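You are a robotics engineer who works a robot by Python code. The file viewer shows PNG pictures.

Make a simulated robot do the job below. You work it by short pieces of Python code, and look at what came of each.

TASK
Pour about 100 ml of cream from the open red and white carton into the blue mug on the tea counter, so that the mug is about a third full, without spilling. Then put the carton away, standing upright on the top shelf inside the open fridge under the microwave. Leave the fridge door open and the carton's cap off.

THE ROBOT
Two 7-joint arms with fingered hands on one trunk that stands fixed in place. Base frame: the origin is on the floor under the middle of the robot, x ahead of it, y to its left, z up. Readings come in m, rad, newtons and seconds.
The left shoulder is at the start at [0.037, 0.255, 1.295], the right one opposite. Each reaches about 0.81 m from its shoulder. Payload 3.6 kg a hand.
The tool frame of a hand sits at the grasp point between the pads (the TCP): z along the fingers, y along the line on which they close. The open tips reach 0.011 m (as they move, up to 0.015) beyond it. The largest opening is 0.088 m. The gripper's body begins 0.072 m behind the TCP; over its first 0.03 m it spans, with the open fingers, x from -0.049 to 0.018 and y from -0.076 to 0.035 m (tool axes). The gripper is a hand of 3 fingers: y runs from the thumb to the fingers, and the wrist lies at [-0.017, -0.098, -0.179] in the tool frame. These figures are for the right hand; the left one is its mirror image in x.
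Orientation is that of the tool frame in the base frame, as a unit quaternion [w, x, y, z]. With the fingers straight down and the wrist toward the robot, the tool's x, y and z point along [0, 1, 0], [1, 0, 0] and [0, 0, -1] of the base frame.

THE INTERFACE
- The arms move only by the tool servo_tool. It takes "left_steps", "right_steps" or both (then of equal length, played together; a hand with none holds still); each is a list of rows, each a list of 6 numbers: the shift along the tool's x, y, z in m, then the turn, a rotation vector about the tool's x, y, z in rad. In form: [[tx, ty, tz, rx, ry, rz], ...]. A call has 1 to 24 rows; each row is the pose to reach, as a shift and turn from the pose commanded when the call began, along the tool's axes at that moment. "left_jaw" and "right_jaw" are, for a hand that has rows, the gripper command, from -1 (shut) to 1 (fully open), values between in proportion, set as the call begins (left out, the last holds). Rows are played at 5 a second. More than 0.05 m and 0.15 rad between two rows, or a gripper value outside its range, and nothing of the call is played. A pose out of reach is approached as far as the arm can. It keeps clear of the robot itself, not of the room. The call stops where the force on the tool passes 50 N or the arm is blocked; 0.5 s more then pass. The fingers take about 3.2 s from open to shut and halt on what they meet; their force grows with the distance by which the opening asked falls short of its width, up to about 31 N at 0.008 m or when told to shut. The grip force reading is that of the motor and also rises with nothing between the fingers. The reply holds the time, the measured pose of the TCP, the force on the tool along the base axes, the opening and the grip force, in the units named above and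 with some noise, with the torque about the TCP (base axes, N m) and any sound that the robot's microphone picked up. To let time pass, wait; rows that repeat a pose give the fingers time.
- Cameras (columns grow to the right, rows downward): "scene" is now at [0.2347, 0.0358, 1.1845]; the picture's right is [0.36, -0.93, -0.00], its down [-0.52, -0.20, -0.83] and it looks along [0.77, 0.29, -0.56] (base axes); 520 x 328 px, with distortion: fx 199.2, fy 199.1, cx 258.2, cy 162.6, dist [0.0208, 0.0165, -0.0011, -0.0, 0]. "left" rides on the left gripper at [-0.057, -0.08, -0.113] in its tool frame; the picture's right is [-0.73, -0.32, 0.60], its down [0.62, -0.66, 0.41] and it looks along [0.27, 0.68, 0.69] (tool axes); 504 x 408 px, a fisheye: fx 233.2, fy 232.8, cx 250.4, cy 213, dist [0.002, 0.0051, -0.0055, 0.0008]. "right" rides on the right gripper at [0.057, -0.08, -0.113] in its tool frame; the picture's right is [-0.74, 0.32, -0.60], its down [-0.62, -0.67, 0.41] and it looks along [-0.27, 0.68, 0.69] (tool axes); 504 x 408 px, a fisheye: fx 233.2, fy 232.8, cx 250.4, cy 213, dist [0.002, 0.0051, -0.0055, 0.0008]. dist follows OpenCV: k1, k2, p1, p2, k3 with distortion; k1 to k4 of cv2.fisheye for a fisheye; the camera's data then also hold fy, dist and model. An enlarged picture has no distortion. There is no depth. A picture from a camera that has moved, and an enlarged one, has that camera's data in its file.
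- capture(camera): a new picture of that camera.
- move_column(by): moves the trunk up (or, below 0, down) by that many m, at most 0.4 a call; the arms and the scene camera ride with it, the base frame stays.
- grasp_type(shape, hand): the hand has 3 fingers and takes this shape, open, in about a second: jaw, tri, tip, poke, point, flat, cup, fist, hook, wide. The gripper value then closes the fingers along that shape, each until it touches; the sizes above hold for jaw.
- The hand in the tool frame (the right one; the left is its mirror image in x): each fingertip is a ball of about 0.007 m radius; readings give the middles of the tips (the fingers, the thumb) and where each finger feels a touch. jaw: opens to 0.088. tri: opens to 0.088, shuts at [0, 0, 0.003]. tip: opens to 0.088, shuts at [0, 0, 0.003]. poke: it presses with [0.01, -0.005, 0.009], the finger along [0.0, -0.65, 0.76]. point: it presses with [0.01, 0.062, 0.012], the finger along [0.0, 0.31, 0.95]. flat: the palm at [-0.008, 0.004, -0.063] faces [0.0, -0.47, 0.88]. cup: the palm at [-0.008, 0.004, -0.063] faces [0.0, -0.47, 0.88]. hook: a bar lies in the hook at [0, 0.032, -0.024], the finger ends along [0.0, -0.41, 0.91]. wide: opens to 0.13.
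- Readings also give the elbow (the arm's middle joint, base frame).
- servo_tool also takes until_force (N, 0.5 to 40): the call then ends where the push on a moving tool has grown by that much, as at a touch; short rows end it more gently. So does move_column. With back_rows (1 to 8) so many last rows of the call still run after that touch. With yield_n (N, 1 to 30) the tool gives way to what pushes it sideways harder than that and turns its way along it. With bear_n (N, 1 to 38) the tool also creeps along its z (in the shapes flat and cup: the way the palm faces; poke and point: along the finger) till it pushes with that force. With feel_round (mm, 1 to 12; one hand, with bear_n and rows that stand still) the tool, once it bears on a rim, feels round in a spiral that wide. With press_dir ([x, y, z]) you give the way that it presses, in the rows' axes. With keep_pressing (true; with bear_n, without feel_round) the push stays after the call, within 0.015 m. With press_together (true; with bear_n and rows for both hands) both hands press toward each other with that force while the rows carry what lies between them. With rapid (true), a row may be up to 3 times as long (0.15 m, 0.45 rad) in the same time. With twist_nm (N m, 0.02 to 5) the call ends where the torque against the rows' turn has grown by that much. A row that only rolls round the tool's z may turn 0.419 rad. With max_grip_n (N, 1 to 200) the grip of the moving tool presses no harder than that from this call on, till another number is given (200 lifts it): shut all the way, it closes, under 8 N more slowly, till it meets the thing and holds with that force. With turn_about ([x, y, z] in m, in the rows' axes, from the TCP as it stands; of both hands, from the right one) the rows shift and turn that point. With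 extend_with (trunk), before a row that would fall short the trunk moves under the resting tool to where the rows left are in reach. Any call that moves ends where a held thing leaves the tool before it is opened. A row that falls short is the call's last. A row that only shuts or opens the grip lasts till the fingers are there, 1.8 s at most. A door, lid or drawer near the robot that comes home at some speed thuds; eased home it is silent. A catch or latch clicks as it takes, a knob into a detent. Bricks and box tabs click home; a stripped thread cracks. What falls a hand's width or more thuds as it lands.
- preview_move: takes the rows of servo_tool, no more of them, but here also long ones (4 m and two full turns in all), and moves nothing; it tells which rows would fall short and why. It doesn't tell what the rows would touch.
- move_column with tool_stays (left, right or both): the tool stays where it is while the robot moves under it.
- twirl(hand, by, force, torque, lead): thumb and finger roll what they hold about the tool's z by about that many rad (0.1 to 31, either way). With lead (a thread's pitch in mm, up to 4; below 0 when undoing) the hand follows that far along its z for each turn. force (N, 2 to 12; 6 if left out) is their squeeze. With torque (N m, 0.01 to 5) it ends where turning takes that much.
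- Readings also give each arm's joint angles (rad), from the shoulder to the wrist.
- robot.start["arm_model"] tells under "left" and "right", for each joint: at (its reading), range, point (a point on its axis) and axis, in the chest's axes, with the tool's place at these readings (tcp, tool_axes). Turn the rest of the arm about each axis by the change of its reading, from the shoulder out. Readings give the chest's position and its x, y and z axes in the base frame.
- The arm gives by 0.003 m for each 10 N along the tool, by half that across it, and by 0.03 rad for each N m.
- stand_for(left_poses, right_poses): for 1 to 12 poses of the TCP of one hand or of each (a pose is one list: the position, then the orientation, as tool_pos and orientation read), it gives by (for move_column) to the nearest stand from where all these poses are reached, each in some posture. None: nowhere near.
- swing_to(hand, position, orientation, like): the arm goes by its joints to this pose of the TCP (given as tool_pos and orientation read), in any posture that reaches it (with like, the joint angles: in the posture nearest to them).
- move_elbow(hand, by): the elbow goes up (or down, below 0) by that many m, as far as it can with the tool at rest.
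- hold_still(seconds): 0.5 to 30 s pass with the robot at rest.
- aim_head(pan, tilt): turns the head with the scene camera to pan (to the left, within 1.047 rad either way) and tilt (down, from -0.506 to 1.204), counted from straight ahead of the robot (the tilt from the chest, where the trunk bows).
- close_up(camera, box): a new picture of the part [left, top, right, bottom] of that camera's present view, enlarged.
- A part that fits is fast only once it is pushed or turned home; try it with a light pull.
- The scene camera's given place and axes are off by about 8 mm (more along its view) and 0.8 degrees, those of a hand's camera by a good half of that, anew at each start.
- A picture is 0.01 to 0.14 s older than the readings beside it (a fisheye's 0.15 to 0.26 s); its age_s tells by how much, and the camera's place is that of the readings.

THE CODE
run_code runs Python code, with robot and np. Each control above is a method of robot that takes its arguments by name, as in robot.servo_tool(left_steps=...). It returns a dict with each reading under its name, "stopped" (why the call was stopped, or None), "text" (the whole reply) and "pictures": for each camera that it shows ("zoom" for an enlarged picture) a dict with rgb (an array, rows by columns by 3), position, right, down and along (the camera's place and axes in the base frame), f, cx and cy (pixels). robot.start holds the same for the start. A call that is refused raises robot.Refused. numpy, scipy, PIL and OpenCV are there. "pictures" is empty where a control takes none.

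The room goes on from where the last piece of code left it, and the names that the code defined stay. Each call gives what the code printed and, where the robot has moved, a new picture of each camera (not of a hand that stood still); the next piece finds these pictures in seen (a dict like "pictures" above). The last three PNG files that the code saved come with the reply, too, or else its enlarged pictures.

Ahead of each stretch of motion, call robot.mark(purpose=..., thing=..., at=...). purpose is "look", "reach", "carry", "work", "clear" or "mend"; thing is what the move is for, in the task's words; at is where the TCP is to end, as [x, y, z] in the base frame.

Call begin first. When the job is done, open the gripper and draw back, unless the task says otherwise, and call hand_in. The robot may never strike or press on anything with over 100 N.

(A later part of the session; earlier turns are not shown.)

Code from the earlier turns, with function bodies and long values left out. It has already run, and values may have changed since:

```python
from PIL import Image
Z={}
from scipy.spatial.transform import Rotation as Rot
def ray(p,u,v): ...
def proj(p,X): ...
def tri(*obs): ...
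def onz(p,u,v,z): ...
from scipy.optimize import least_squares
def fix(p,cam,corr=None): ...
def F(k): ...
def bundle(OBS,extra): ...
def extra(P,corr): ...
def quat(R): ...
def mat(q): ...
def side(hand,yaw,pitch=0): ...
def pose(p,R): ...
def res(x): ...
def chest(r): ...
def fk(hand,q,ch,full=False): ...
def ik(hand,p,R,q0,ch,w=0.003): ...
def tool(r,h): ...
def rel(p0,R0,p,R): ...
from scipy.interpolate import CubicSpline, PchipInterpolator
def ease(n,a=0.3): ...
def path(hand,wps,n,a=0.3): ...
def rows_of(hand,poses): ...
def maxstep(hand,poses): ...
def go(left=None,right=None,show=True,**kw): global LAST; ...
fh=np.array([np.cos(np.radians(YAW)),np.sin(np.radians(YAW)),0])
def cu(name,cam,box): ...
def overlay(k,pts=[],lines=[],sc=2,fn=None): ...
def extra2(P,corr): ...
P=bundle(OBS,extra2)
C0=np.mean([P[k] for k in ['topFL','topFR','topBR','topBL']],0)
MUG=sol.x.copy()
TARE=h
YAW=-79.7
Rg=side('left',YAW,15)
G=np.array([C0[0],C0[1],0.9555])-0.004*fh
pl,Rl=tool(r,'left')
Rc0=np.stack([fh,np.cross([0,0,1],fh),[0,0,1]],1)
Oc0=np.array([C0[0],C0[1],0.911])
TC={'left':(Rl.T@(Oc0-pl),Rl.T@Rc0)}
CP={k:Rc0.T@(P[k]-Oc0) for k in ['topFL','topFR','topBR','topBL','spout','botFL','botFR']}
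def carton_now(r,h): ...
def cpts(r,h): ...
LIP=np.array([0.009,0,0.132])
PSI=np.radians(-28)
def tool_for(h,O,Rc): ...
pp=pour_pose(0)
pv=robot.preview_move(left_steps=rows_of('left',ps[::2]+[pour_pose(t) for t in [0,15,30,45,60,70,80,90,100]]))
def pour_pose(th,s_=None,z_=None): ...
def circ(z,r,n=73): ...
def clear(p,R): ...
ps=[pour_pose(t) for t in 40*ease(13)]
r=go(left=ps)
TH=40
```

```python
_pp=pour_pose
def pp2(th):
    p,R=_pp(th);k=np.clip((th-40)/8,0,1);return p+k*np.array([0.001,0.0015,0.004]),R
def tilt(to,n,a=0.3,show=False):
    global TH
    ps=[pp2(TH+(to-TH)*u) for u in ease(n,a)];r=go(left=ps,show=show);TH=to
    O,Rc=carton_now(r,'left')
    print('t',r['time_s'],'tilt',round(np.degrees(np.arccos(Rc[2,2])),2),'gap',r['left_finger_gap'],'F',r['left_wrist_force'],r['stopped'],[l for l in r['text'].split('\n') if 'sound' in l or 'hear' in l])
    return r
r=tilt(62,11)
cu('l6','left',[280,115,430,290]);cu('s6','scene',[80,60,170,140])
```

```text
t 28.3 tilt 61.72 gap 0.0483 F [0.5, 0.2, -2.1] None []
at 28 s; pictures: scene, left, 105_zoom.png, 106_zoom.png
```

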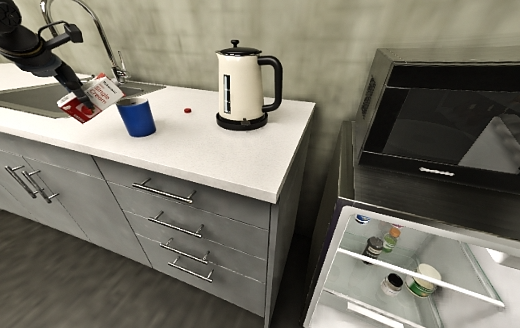

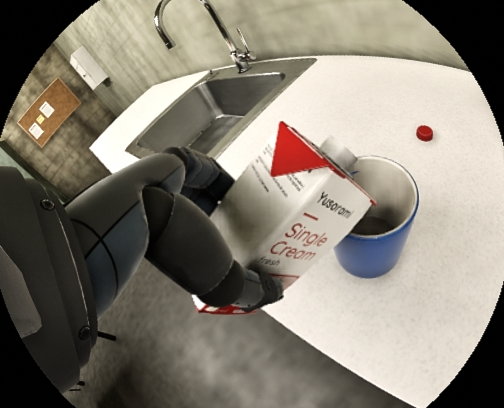

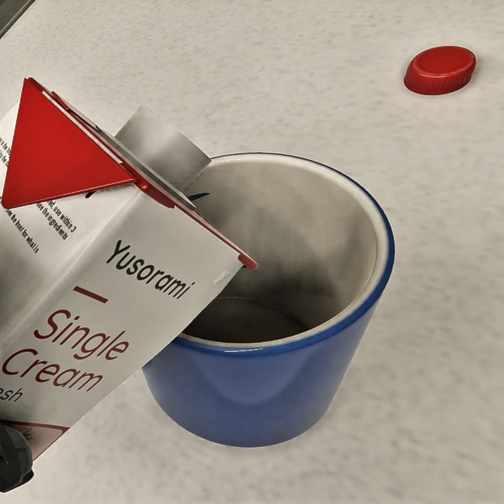

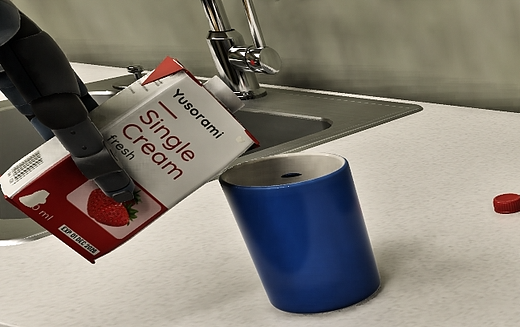

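```python
def fit_carton(obs,r,h='left'):
    O0,R0=carton_now(r,h)
    def f(x):
        R=Rot.from_rotvec(x[3:]).as_matrix()@R0;O=O0+R0@[0,0,0.045]+x[:3]-R@[0,0,0.045];e=[]
        for k,n,u,v in obs:
            o,d=ray(F(k),u,v);w=O+R@CP[n]-o;e+=list((w-d*(w@d))/0.001)
        return np.r_[e,x[:3]/0.005,x[3:]/0.1]
    so=least_squares(f,np.zeros(6));x=so.x
    R=Rot.from_rotvec(x[3:]).as_matrix()@R0;O=O0+R0@[0,0,0.045]+x[:3]-R@[0,0,0.045]
    print('cost',round(so.cost,1),'shift',x[:3],'rot(carton axes,deg)',np.degrees(R0.T@x[3:]),'tilt',np.degrees(np.arccos(R[2,2])),'lip-mug',O+R@LIP-MUG[:3])
    return O,R
O,R=fit_carton([('l6','topBL',26,78),('l6','topFL',142,185),('l6','topFR',258,266),('l6','spout',178,131),('s6','botFR',93,262),('s6','botFL',6,198),('s6','topBL',166,57),('s6','topFR',251,150),('s6','spout',229,91)],r)
overlay('l6',[O+R@v for v in CP.values()],[circ(MUG[2],MUG[3]),circ(0.917,0.034),circ(0.945,0.0345)])
overlay('s6',[O+R@v for v in CP.values()],[circ(MUG[2],MUG[3])])
im=np.clip((Z['l6']['rgb']/255.)**0.55*255,0,255).astype(np.uint8)
Image.fromarray(im[130:380,160:410]).resize((1000,1000),Image.BICUBIC).save('l6b.png')
```

```text
cost 17.4 shift [ 0.0004  0.004  -0.0023] rot(carton axes,deg) [0.4488 2.6005 0.5019] tilt 64.32338289087332 lip-mug [-0.0074  0.0105  0.0443]
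at 28 s; pictures: l6.png, s6.png, l6b.png
```

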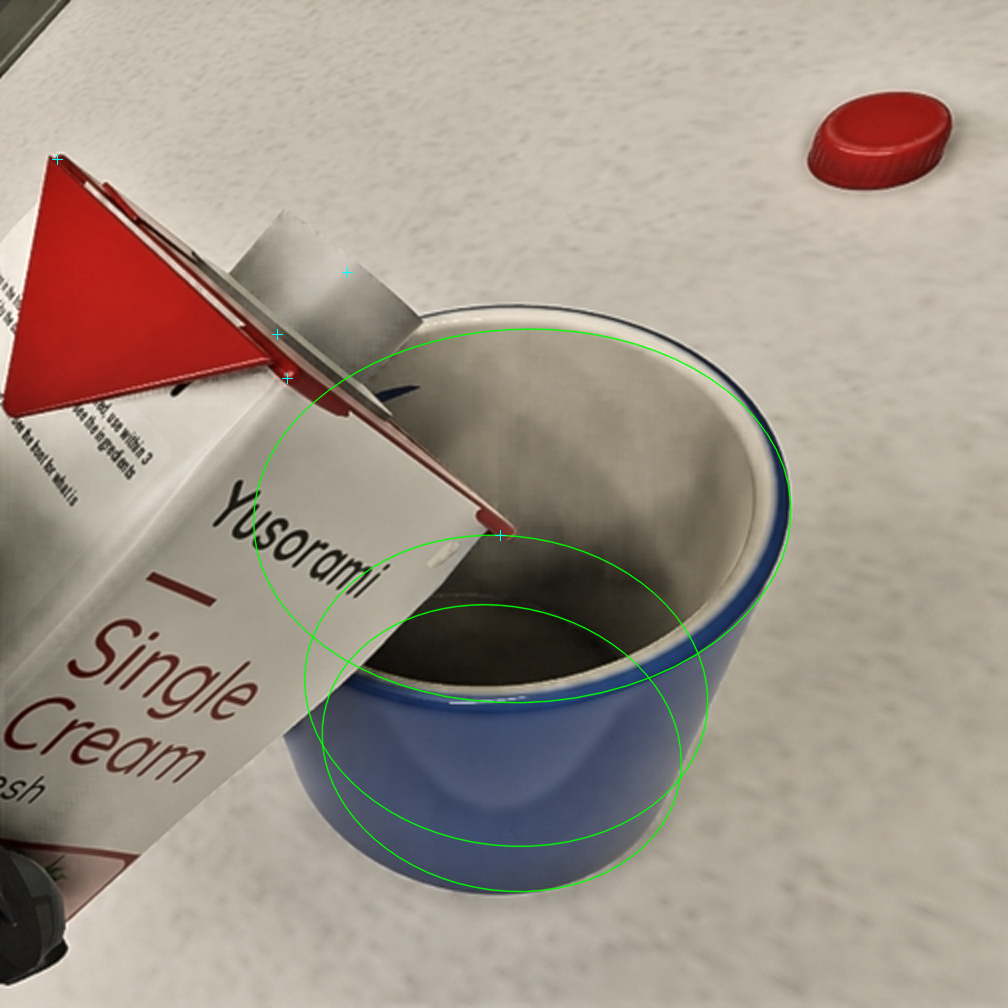

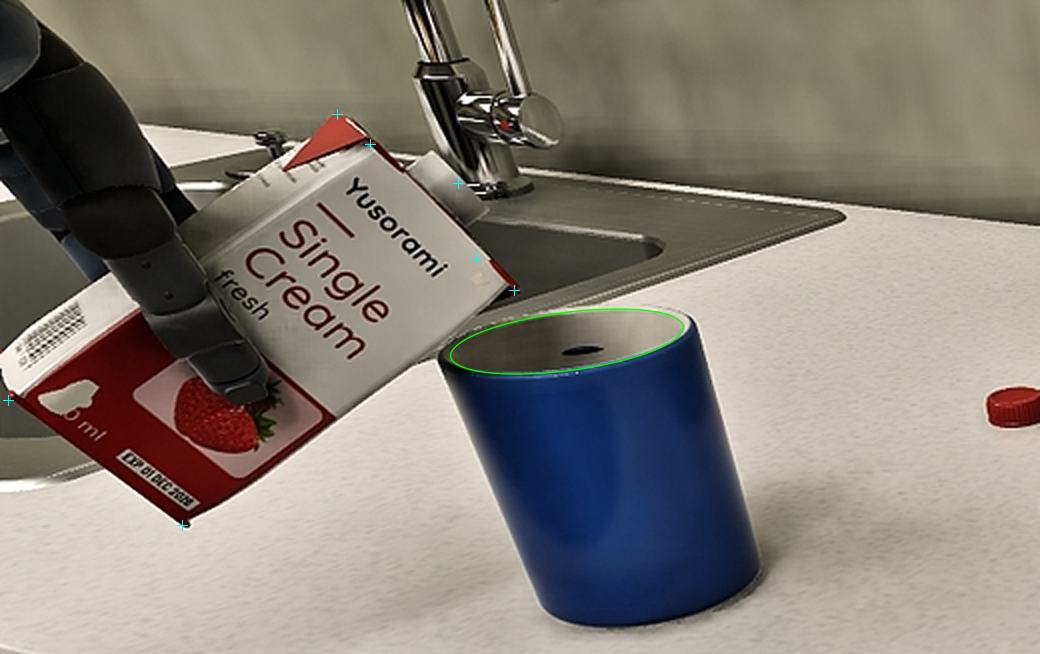

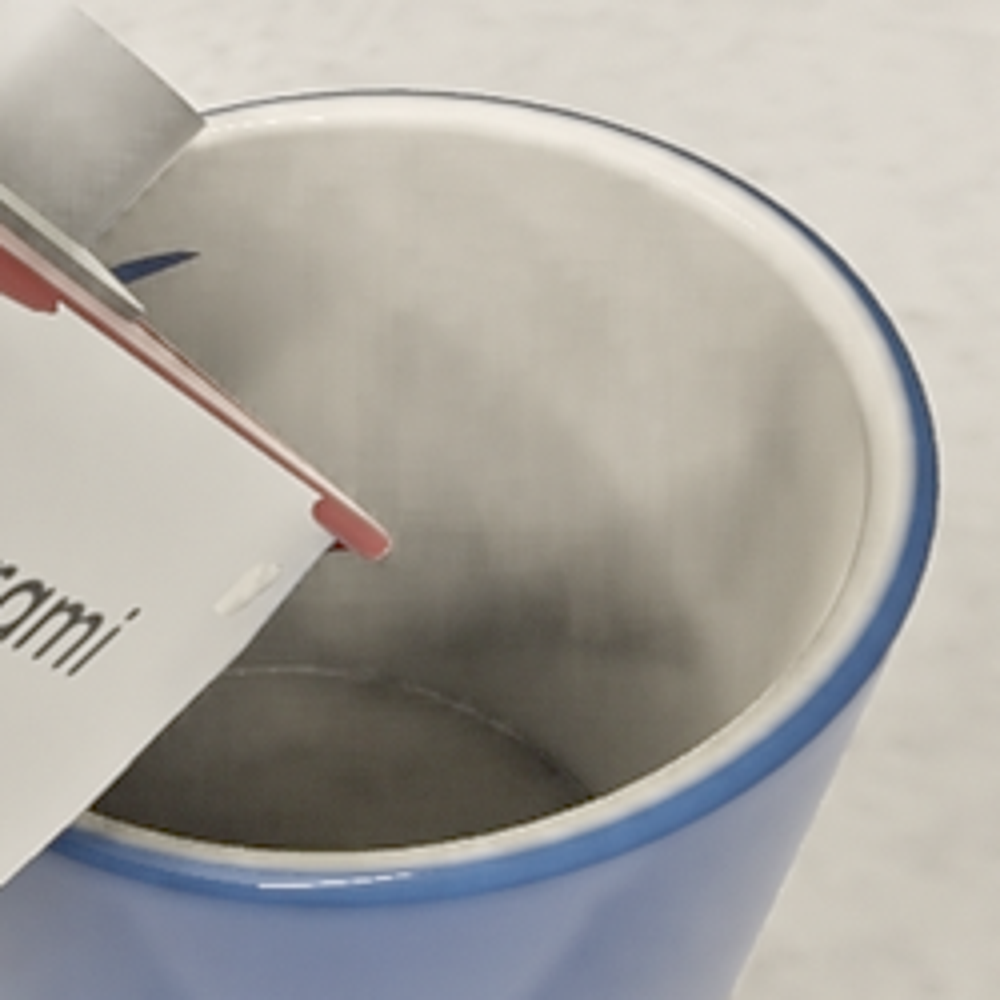

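```python
b2=lambda L:np.array(L,float)/4+[160-0.375,130-0.375]
rim_in=b2([(230,148),(330,130),(430,129),(550,152),(680,210),(780,285),(845,380),(868,480),(845,590),(780,690),(680,770),(560,820),(400,848),(250,846),(120,820)])
rim_out=b2([(230,106),(330,91),(430,89),(560,110),(700,168),(820,255),(905,360),(940,470)])
floor=b2([(245,673),(320,669),(400,682),(480,713),(550,758),(595,800)])
outb=np.array([(305,790),(350,845),(420,884),(500,895),(580,880),(640,838)])/2-0.25
def fitc(k,uv,z):
    X=np.array([onz(F(k),u,v,z)[:2] for u,v in uv]);so=least_squares(lambda x:np.linalg.norm(X-x[:2],axis=1)-x[2],[.644,.563,.035]);return so.x,np.abs(so.fun).max()
for zr in [1.002,1.005]:
    c,e=fitc('l6',rim_in,zr);print(zr,c,e)
    print(' out',[round(np.linalg.norm(onz(F('l6'),u,v,zr)[:2]-c[:2]),4) for u,v in rim_out])
    for z in [0.912,0.915,0.918,0.921]: print(' floor',z,[round(float(np.linalg.norm(onz(F('l6'),u,v,z)[:2]-c[:2])),4) for u,v in floor])
    for z in [0.911,0.914]: print(' outb',z,[round(float(np.linalg.norm(onz(F('l6'),u,v,z)[:2]-c[:2])),4) for u,v in outb],fitc('l6',outb,z))
print(F('l6')['position'],onz(F('l6'),443,63,0.9195),P['cap'])
print(tri((F('l6'),443,63),(F('l5'),286,215),(F('l2_k'),207.5,270)))
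for u,v in [(440/2,358/2),(697/2,325/2),(545/2,605/2),(762/2,565/2)]:
    o,d=ray(F('s6'),u,v);n=np.array([-d[1],d[0]])/np.linalg.norm(d[:2]);print(n@(MUG[:2]-o[:2]))
```

```text
1.002 [0.6466 0.5674 0.0358] 0.0005209888069670904
 out [np.float64(0.0408), np.float64(0.041), np.float64(0.041), np.float64(0.0404), np.float64(0.0394), np.float64(0.0389), np.float64(0.0393), np.float64(0.0396)]
 floor 0.912 [0.0357, 0.0358, 0.0355, 0.0349, 0.0344, 0.0341]
 floor 0.915 [0.0338, 0.034, 0.0337, 0.0333, 0.033, 0.0329]
 floor 0.918 [0.032, 0.0321, 0.0319, 0.0317, 0.0316, 0.0318]
 floor 0.921 [0.0301, 0.0302, 0.0301, 0.0301, 0.0303, 0.0307]
 outb 0.911 [0.0388, 0.0386, 0.0383, 0.0375, 0.0373, 0.0369] (array([0.6461, 0.5685, 0.0379]), np.float64(0.00018016439954679497))
 outb 0.914 [0.039, 0.0392, 0.0391, 0.0384, 0.038, 0.0373] (array([0.6449, 0.5679, 0.0374]), np.float64(0.00017788886346125493))
1.005 [0.6445 0.5664 0.035 ] 0.0005103229567862202
 out [np.float64(0.04), np.float64(0.0401), np.float64(0.0402), np.float64(0.0396), np.float64(0.0386), np.float64(0.0381), np.float64(0.0385), np.float64(0.0388)]
 floor 0.912 [0.0379, 0.0381, 0.0377, 0.0369, 0.036, 0.0354]
 floor 0.915 [0.0361, 0.0362, 0.0359, 0.0352, 0.0346, 0.0342]
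 floor 0.918 [0.0342, 0.0344, 0.0341, 0.0336, 0.0331, 0.033]
 floor 0.921 [0.0324, 0.0325, 0.0323, 0.032, 0.0318, 0.0318]
 outb 0.911 [0.0378, 0.0368, 0.0361, 0.0352, 0.0353, 0.0356] (array([0.6461, 0.5685, 0.0379]), np.float64(0.00018016439954679497))
 outb 0.914 [0.038, 0.0374, 0.0369, 0.0361, 0.036, 0.036] (array([0.6449, 0.5679, 0.0374]), np.float64(0.00017788886346125493))
[0.5459 0.5202 1.1485] [0.8443 0.5542 0.9195] [0.8444 0.5494 0.9192]
(array([0.8532, 0.5549, 0.9155]), array([0.0023, 0.0018, 0.0009]))
-0.038297757200858686
0.04005434131259568
-0.035879084704529864
0.03769713747125675
at 28 s; pictures: none, as the robot has not moved
```

```python
r=tilt(72,7)
cu('l7','left',[300,115,440,270]);cu('s7','scene',[80,60,170,140])
```

```text
t 30.5 tilt 71.98 gap 0.0483 F [0.7, -0.4, -2.8] None []
at 31 s; pictures: scene, left, 109_zoom.png, 110_zoom.png
```

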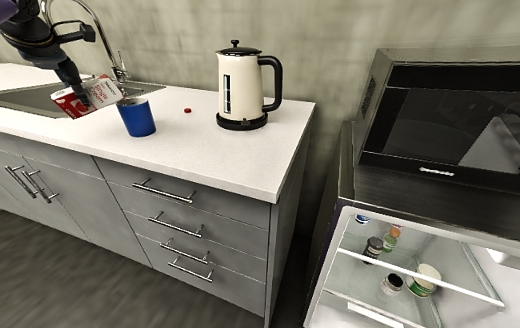

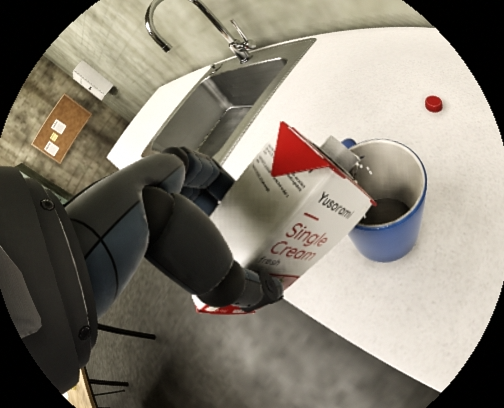

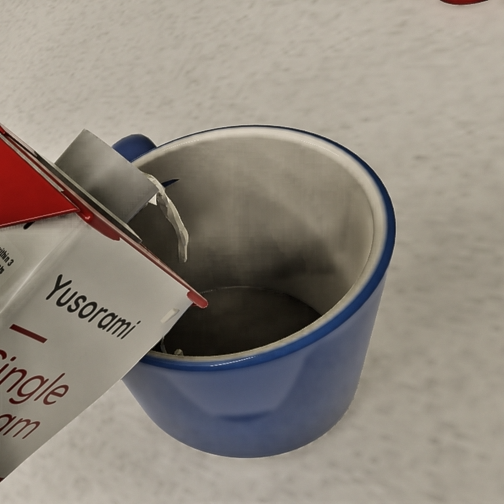

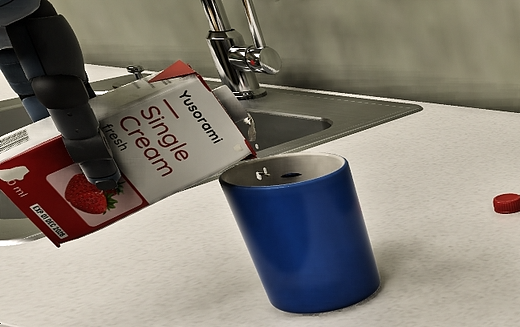

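```python
def pp2(th):
    p,R=_pp(th);k=np.clip((th-40)/8,0,1);k2=np.clip((th-60)/16,0,1)
    return p+k*np.array([0.001,0.0015,0.004])+k2*np.array([0.004,-0.002,0]),R
r=tilt(80,5)
cu('l8','left',[315,105,445,260]);cu('s8','scene',[80,60,170,140])
r=robot.hold_still(seconds=1);print(r['time_s'],r['left_mean force'])
cu('l9','left',[315,105,445,260])
```

```text
t 34.3 tilt 79.96 gap 0.0483 F [-0.2, -0.9, -2.9] None []
35.6 [0.4, -0.15, -2.66]
at 36 s; pictures: scene, left, 113_zoom.png, 114_zoom.png, 116_zoom.png
```

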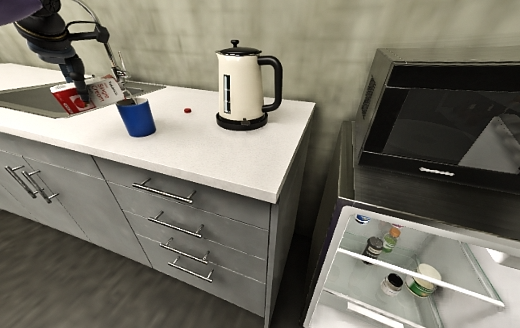

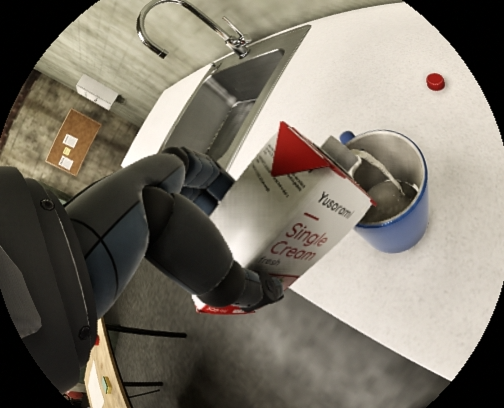

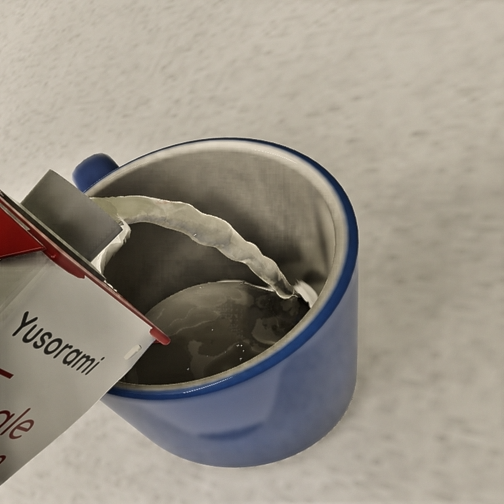

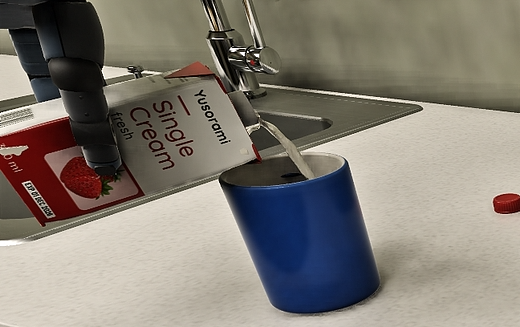

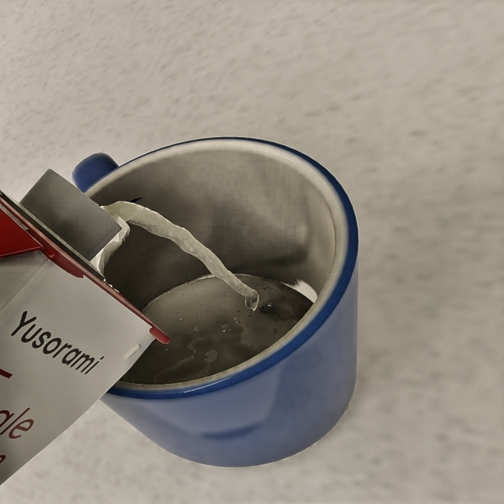

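```python
cu('l10','left',[335,120,435,240]);cu('s10','scene',[80,60,170,140])
rim9=[(110,187),(150,163),(200,150),(240,150),(285,165),(320,195),(337,235),(333,275),(310,315),(270,353),(220,376),(170,385),(125,383)]
c,e=fitc('l9',rim9,1.004);print(c,e)
def level(k,uv,c,zr=1.004):
    out=[]
    for u,v in uv:
        zs=np.linspace(0.91,0.98,701)
        d=[np.linalg.norm(onz(F(k),u,v,z)[:2]-c[:2])-(c[2]-0.0025*(zr-z)/0.085) for z in zs[::10]]
        d=np.array(d);i=np.argmax(d<0);z=zs[::10][i-1]+0.001*d[i-1]/(d[i-1]-d[i]);out.append(z)
    return np.array(out)
print(level('l8',[(165,297),(195,284),(230,280)],c),level('l9',[(160,296),(190,280),(235,273),(270,279)],c))
c7,e=fitc('l7',[(150,165),(200,143),(260,138),(320,155),(360,190),(373,230),(360,280),(320,323),(270,347),(220,356),(160,352)],1.004);print(c7,e)
print(level('l7',[(210,289),(245,286),(280,292),(305,304)],c7))
overlay('l10',[],[],sc=2);overlay('s10',[],[])
```

```text
[0.6459 0.5649 0.0357] 0.0009286450087382034
[0.9305 0.9303 0.9287] [0.9327 0.9338 0.9337 0.9324]
[0.6456 0.5656 0.0353] 0.0006905602692825197
[0.9211 0.9204 0.9203 0.9197]
at 38 s; pictures: l10.png, s10.png
```

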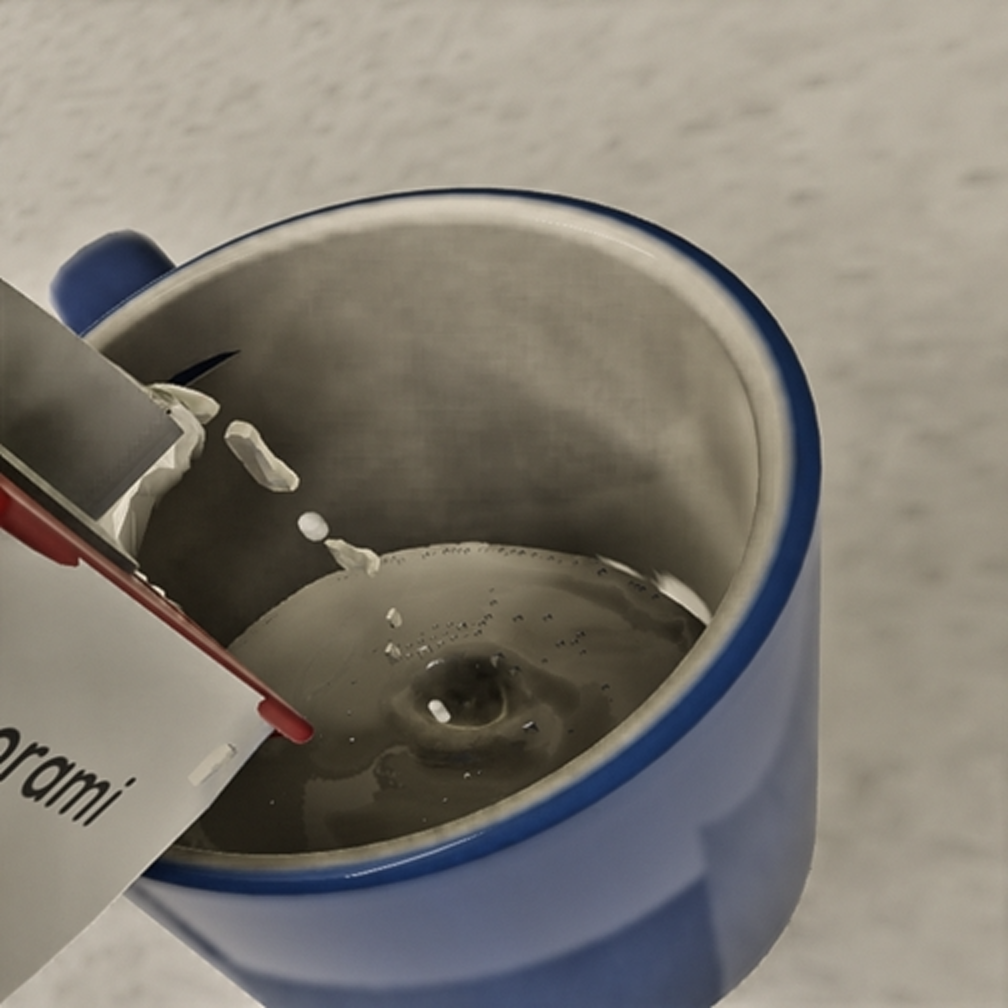

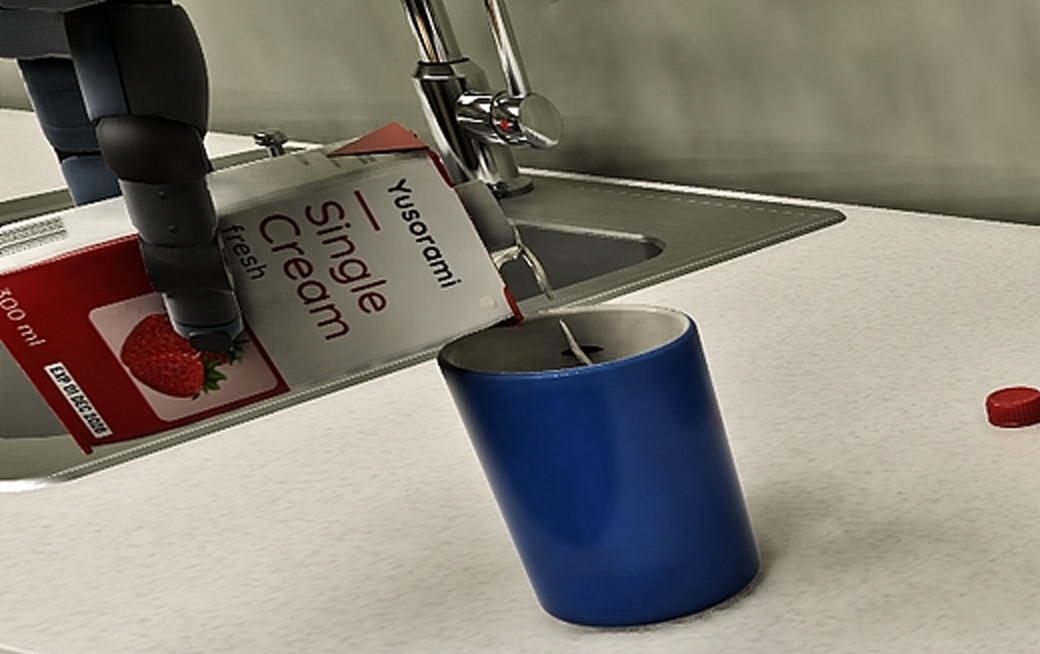

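```python
r=tilt(85.3,5)
cu('l11','left',[335,115,440,240])
r=robot.hold_still(seconds=1);print(r['time_s'],r['left_mean force'])
cu('l12','left',[335,115,440,240]);cu('s12','scene',[70,65,170,145])
rim10=np.array([(130,340),(200,285),(300,243),(440,223),(560,235),(660,285),(730,370),(757,470),(740,570),(690,660),(600,745),(480,812),(330,850),(190,848)])/2-0.25
c10,e=fitc('l10',rim10,1.004);print(c10,e)
print(level('l10',np.array([(240,638),(300,590),(400,551),(480,543),(560,551)])/2-0.25,c10))
overlay('l11');overlay('l12');overlay('s12')
```

```text
t 41.3 tilt 84.95 gap 0.0483 F [-0.5, 0.3, -1.9] None []
42.4 [-0.1, 0.01, -2.24]
[0.6461 0.5653 0.0354] 0.001228091268112512
[0.9358 0.9369 0.9372 0.9368 0.9366]
at 43 s; pictures: scene, left, l11.png, l12.png, s12.png
```

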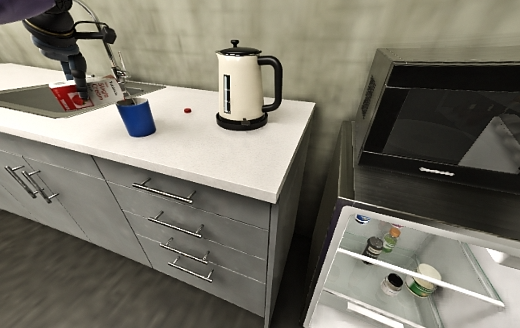

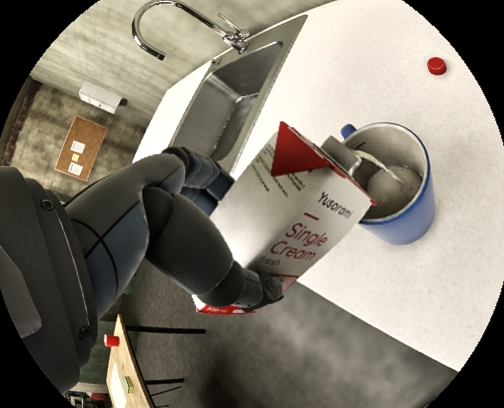

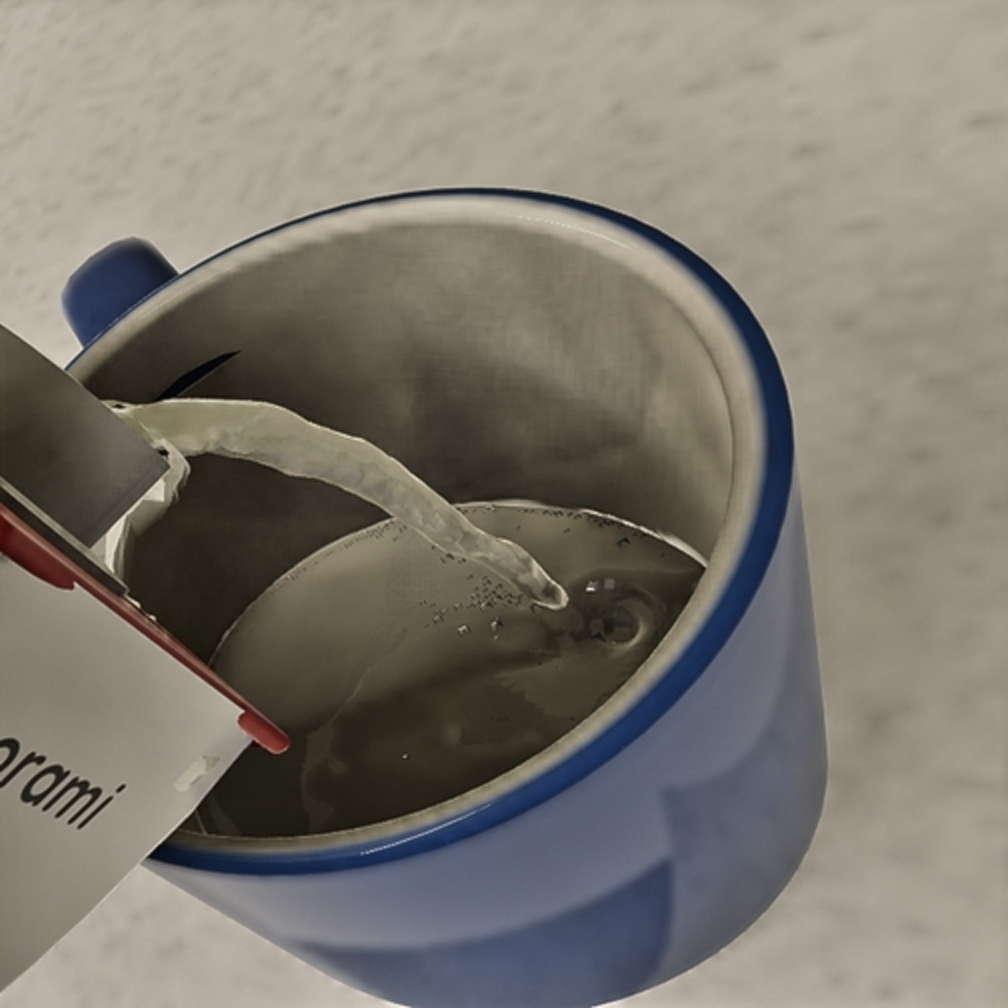

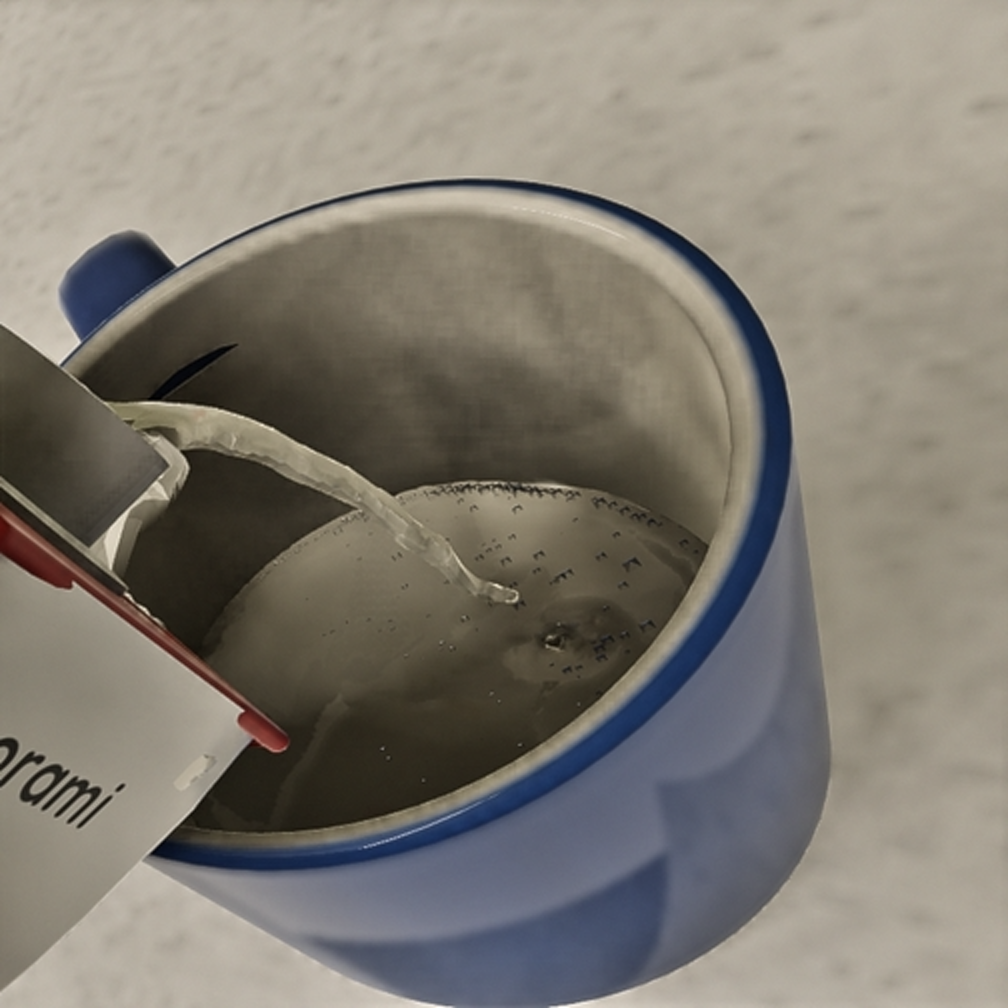

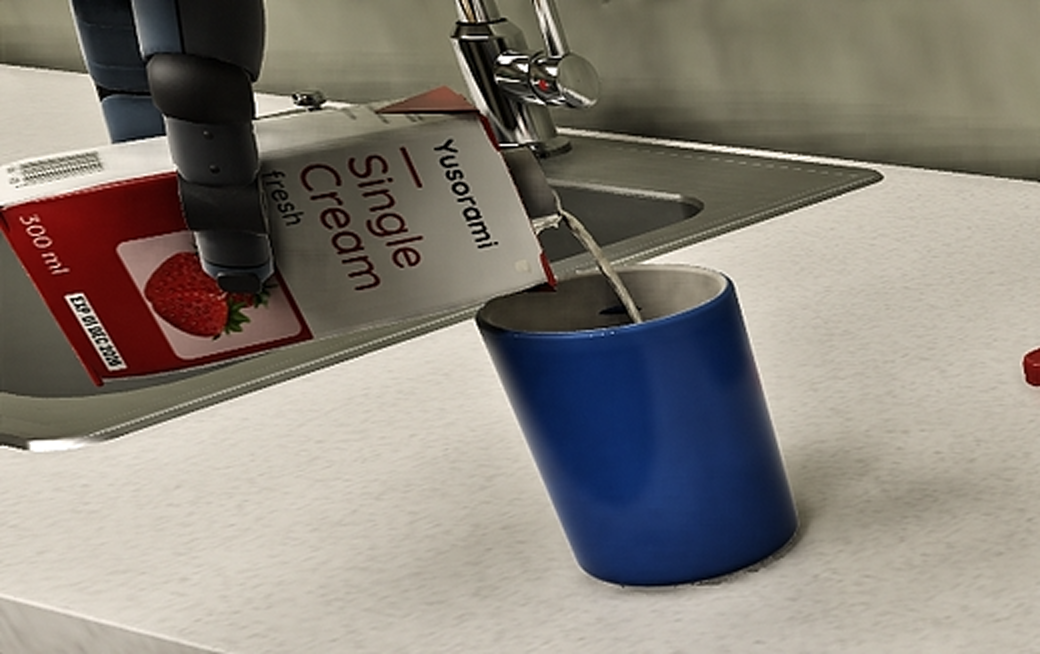

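```python
cu('l13','left',[335,115,440,240])
rim12=np.array([(90,385),(160,310),(260,248),(400,213),(520,216),(620,252),(695,325),(730,420),(722,510),(680,605),(600,700),(480,778),(330,826),(200,828)])/2-0.25
c12,e=fitc('l12',rim12,1.004);print(c12,e)
lv=level('l12',np.array([(210,630),(260,570),(340,517),(420,487),(490,481),(600,491),(670,521)])/2-0.25,c12);print(lv)
def ml(z,z0=0.9203): 
    r0=0.0329;r1=r0+0.0025*(z-z0)/0.085;return np.pi*(z-z0)*(r0*r0+r0*r1+r1*r1)/3*1e6
print(ml(lv.mean()),ml(1.004),[(z,round(ml(z))) for z in (0.946,0.949,0.952)])
def circ2(c,z):
    t=np.linspace(0,2*np.pi,91);r_=c[2]-0.0025*(1.004-z)/0.085;return np.stack([c[0]+r_*np.cos(t),c[1]+r_*np.sin(t),np.full(91,z)],1)
overlay('l13',[],[circ2(c12,1.004),circ2(c12,0.949)],fn='l13o.png');overlay('l13')
```

```text
[0.6463 0.5656 0.0353] 0.0017015054514354089
[0.944  0.944  0.9438 0.9441 0.9428 0.9429 0.9422]
80.17702392027795 306.44927638766376 [(0.946, 89), (0.949, 100), (0.952, 111)]
at 45 s; pictures: l13o.png, l13.png
```

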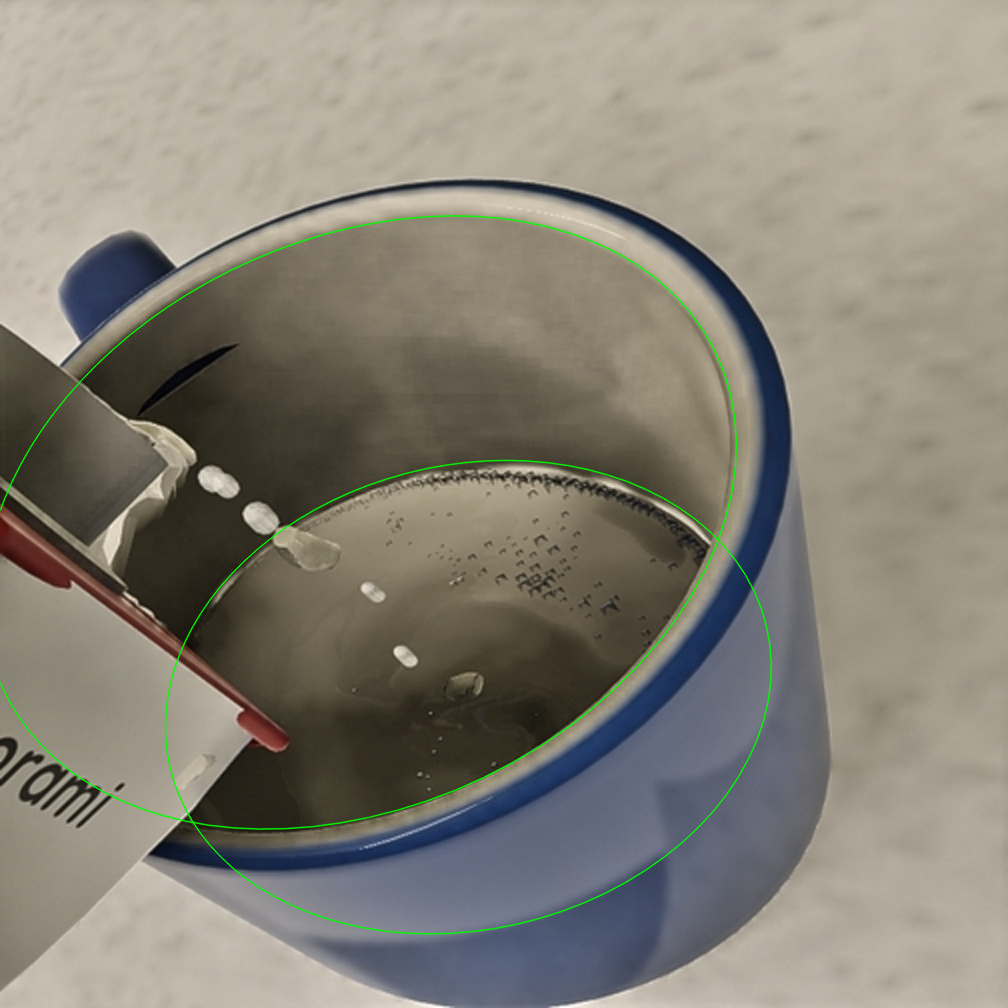

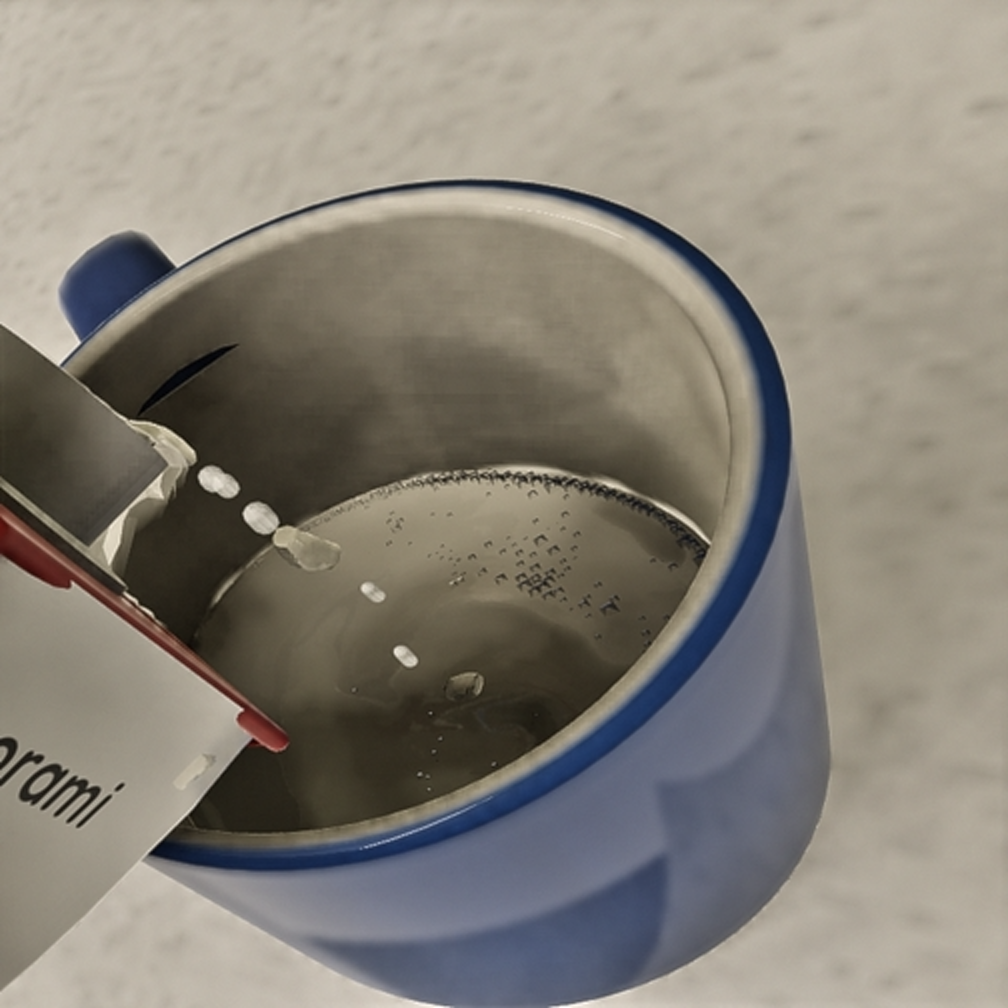

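```python
ths=[85.9,86.3]+[86.3]*5+[86.3+(58-86.3)*u for u in ease(8,0.25)]
r=go(left=[pp2(t) for t in ths],show=False);TH=58
r=robot.hold_still(seconds=4);print(r['text'])
cu('l14','left',[315,140,430,280]);cu('s14','scene',[60,65,180,170])
overlay('l14');overlay('s14')
```

```text
time_s: 54.3
left_tool_pos: [0.5648, 0.6068, 1.0236]
left_orientation: [0.146, 0.239, 0.959, -0.039]
left_wrist_force: [-0.5, -0.2, -1.8]
left_mean force: [-0.1, 0.14, -1.82]
left_wrist_torque: [-0.01, -0.01, 0.02]
left_finger_gap: 0.0483
left_gripper_force: 14.9
left_shape: jaw
left_fingertips: [[-0.0098, 0.0345, 0.004], [0.0104, 0.0347, 0.0037], [-0.0007, -0.0324, 0.0015]]
left_touch: [[-0.0093, 0.029, 0.0046], [0.01, 0.0291, 0.0043], [-0.0006, -0.0261, 0.0018]]
left_joint angles: [0.627, 0.838, -0.117, 1.248, 0.431, -1.234, 1.028]
left_elbow: [0.1822, 0.4822, 1.1347]
right_tool_pos: [0.5644, -0.0912, 1.2679]
right_orientation: [0.0, 0.707, 0.707, -0.001]
right_wrist_force: [0.1, 0.0, -0.2]
right_mean force: [0.03, 0.0, 0.05]
right_wrist_torque: [0.05, -0.01, 0.02]
right_finger_gap: 0.0876
right_gripper_force: 0.0
right_shape: jaw
right_fingertips: [[0.0099, 0.0511, 0.0034], [-0.0096, 0.0507, 0.0028], [-0.0002, -0.0512, 0.0006]]
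right_joint angles: [1.529, 0.278, -0.925, 1.524, 0.82, -1.843, 0.899]
right_elbow: [0.3422, -0.3168, 1.2848]
trunk travel left (down, up): [-0.437, 0.32]
chest position: [0.0214, 0.002, 1.296]
chest axes: [[0.9988, -0.0001, -0.0486], [0.0, 1.0, -0.0013], [0.0486, 0.0013, 0.9988]]
head pan, tilt: [0.363, 0.592]
at 54 s; pictures: scene, left, l14.png, s14.png
```

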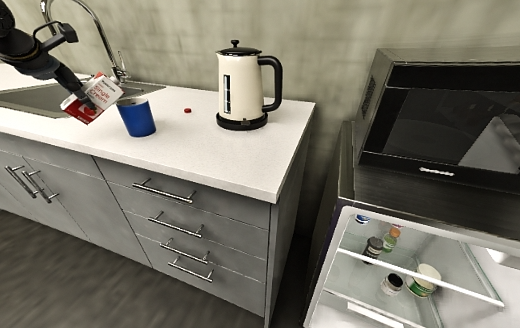

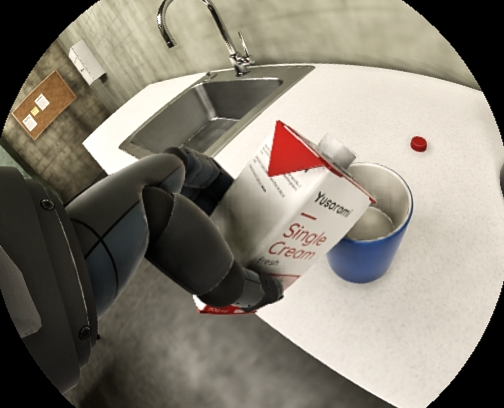

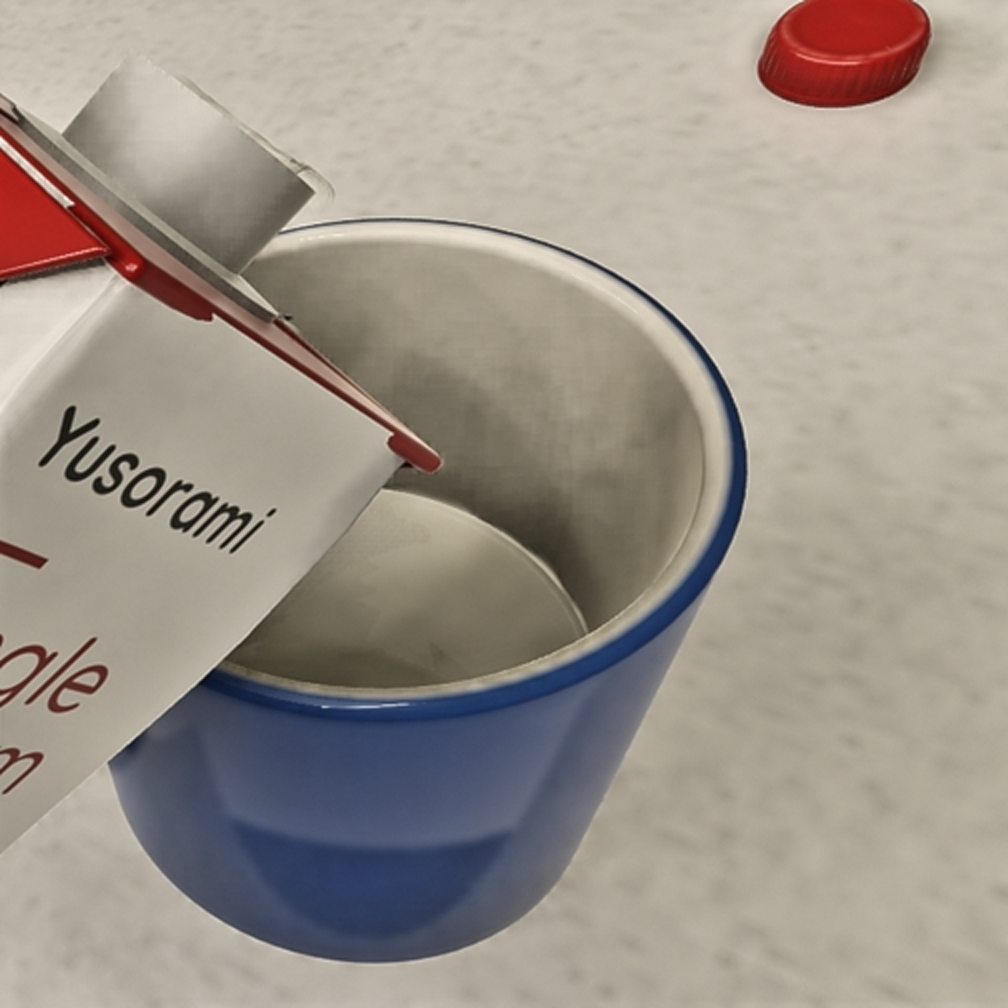

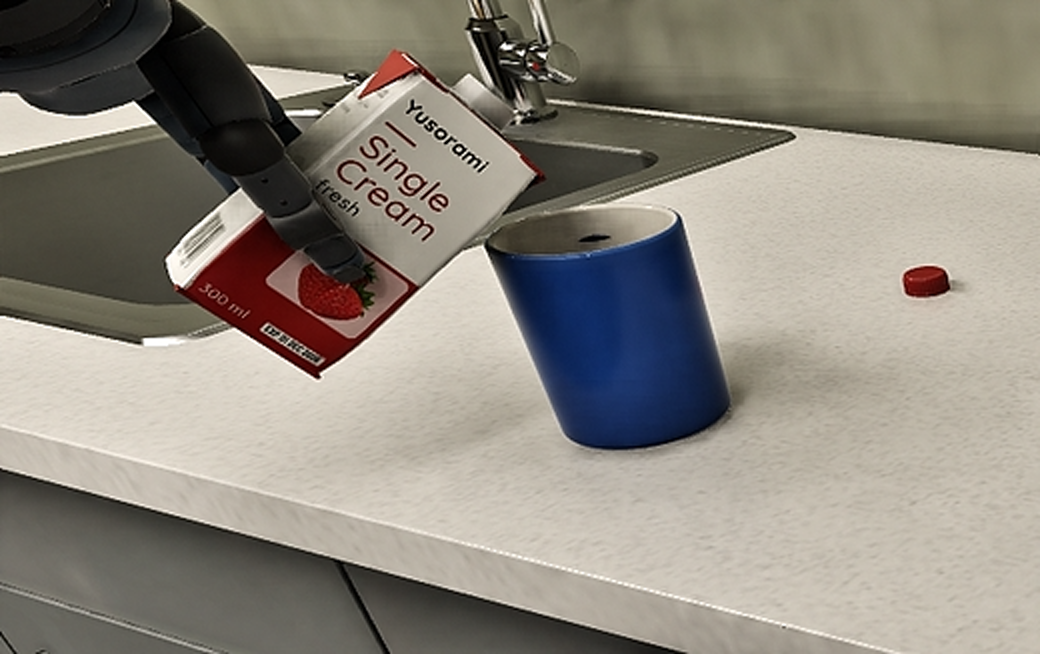

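```python
rim14=np.array([(280,254),(360,244),(460,252),(560,285),(640,345),(690,415),(703,480),(680,555),(620,615),(540,660),(440,685),(340,688),(240,667)])/2-0.25
c14,e=fitc('l14',rim14,1.004);print(c14,e)
lv=level('l14',np.array([(390,488),(440,499),(490,524),(540,561),(580,612)])/2-0.25,c14);print(lv,ml(lv.mean()),(lv.mean()-0.9203)/(1.004-0.9203))
O,R=fit_carton([('l14','topFL',131/2,268/2),('l14','topFR',440/2,462/2),('l14','spout',225/2,120/2),('s14','botFR',319/2,377/2),('s14','botFL',176/2,289/2),('s14','topBL',396/2,51/2),('s14','topFR',533/2,182/2),('s14','spout',490/2,95/2)],r)
for y in [-0.2,-0.27,-0.34]:
  for x in [0.79,0.83,0.87]:
    print(x,y,[robot.stand_for(right_poses=[pose([x,y,0.615],side('right',yaw,15))])['text'] for yaw in [10,30,45]])
```

```text
[0.6462 0.5656 0.0357] 0.0006395877098310243
[0.9502 0.9507 0.9502 0.9503 0.9508] 105.19208327087276 0.35981212938042556
cost 12.6 shift [-0.0009  0.0014 -0.0024] rot(carton axes,deg) [0.5157 0.7601 0.0647] tilt 58.60753162854118 lip-mug [-0.0094  0.0074  0.0513]
0.79 -0.2 ['by: -0.4', 'by: -0.4', 'by: -0.4']
0.83 -0.2 ['by: -0.4', 'by: -0.4', 'by: -0.4']
0.87 -0.2 ['by: -0.4', 'by: -0.4', 'by: -0.4']
0.79 -0.27 ['by: -0.4', 'by: -0.4', 'by: -0.4']
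0.83 -0.27 ['by: -0.4', 'by: -0.4', 'by: -0.4']
0.87 -0.27 ['by: -0.4', 'by: -0.4', 'by: -0.4']
0.79 -0.34 ['by: -0.4', 'by: -0.4', 'by: -0.4']
0.83 -0.34 ['by: -0.4', 'by: -0.4', 'by: -0.4']
0.87 -0.34 ['by: -0.4', 'by: -0.4', 'by: -0.4']
at 54 s; pictures: scene
```

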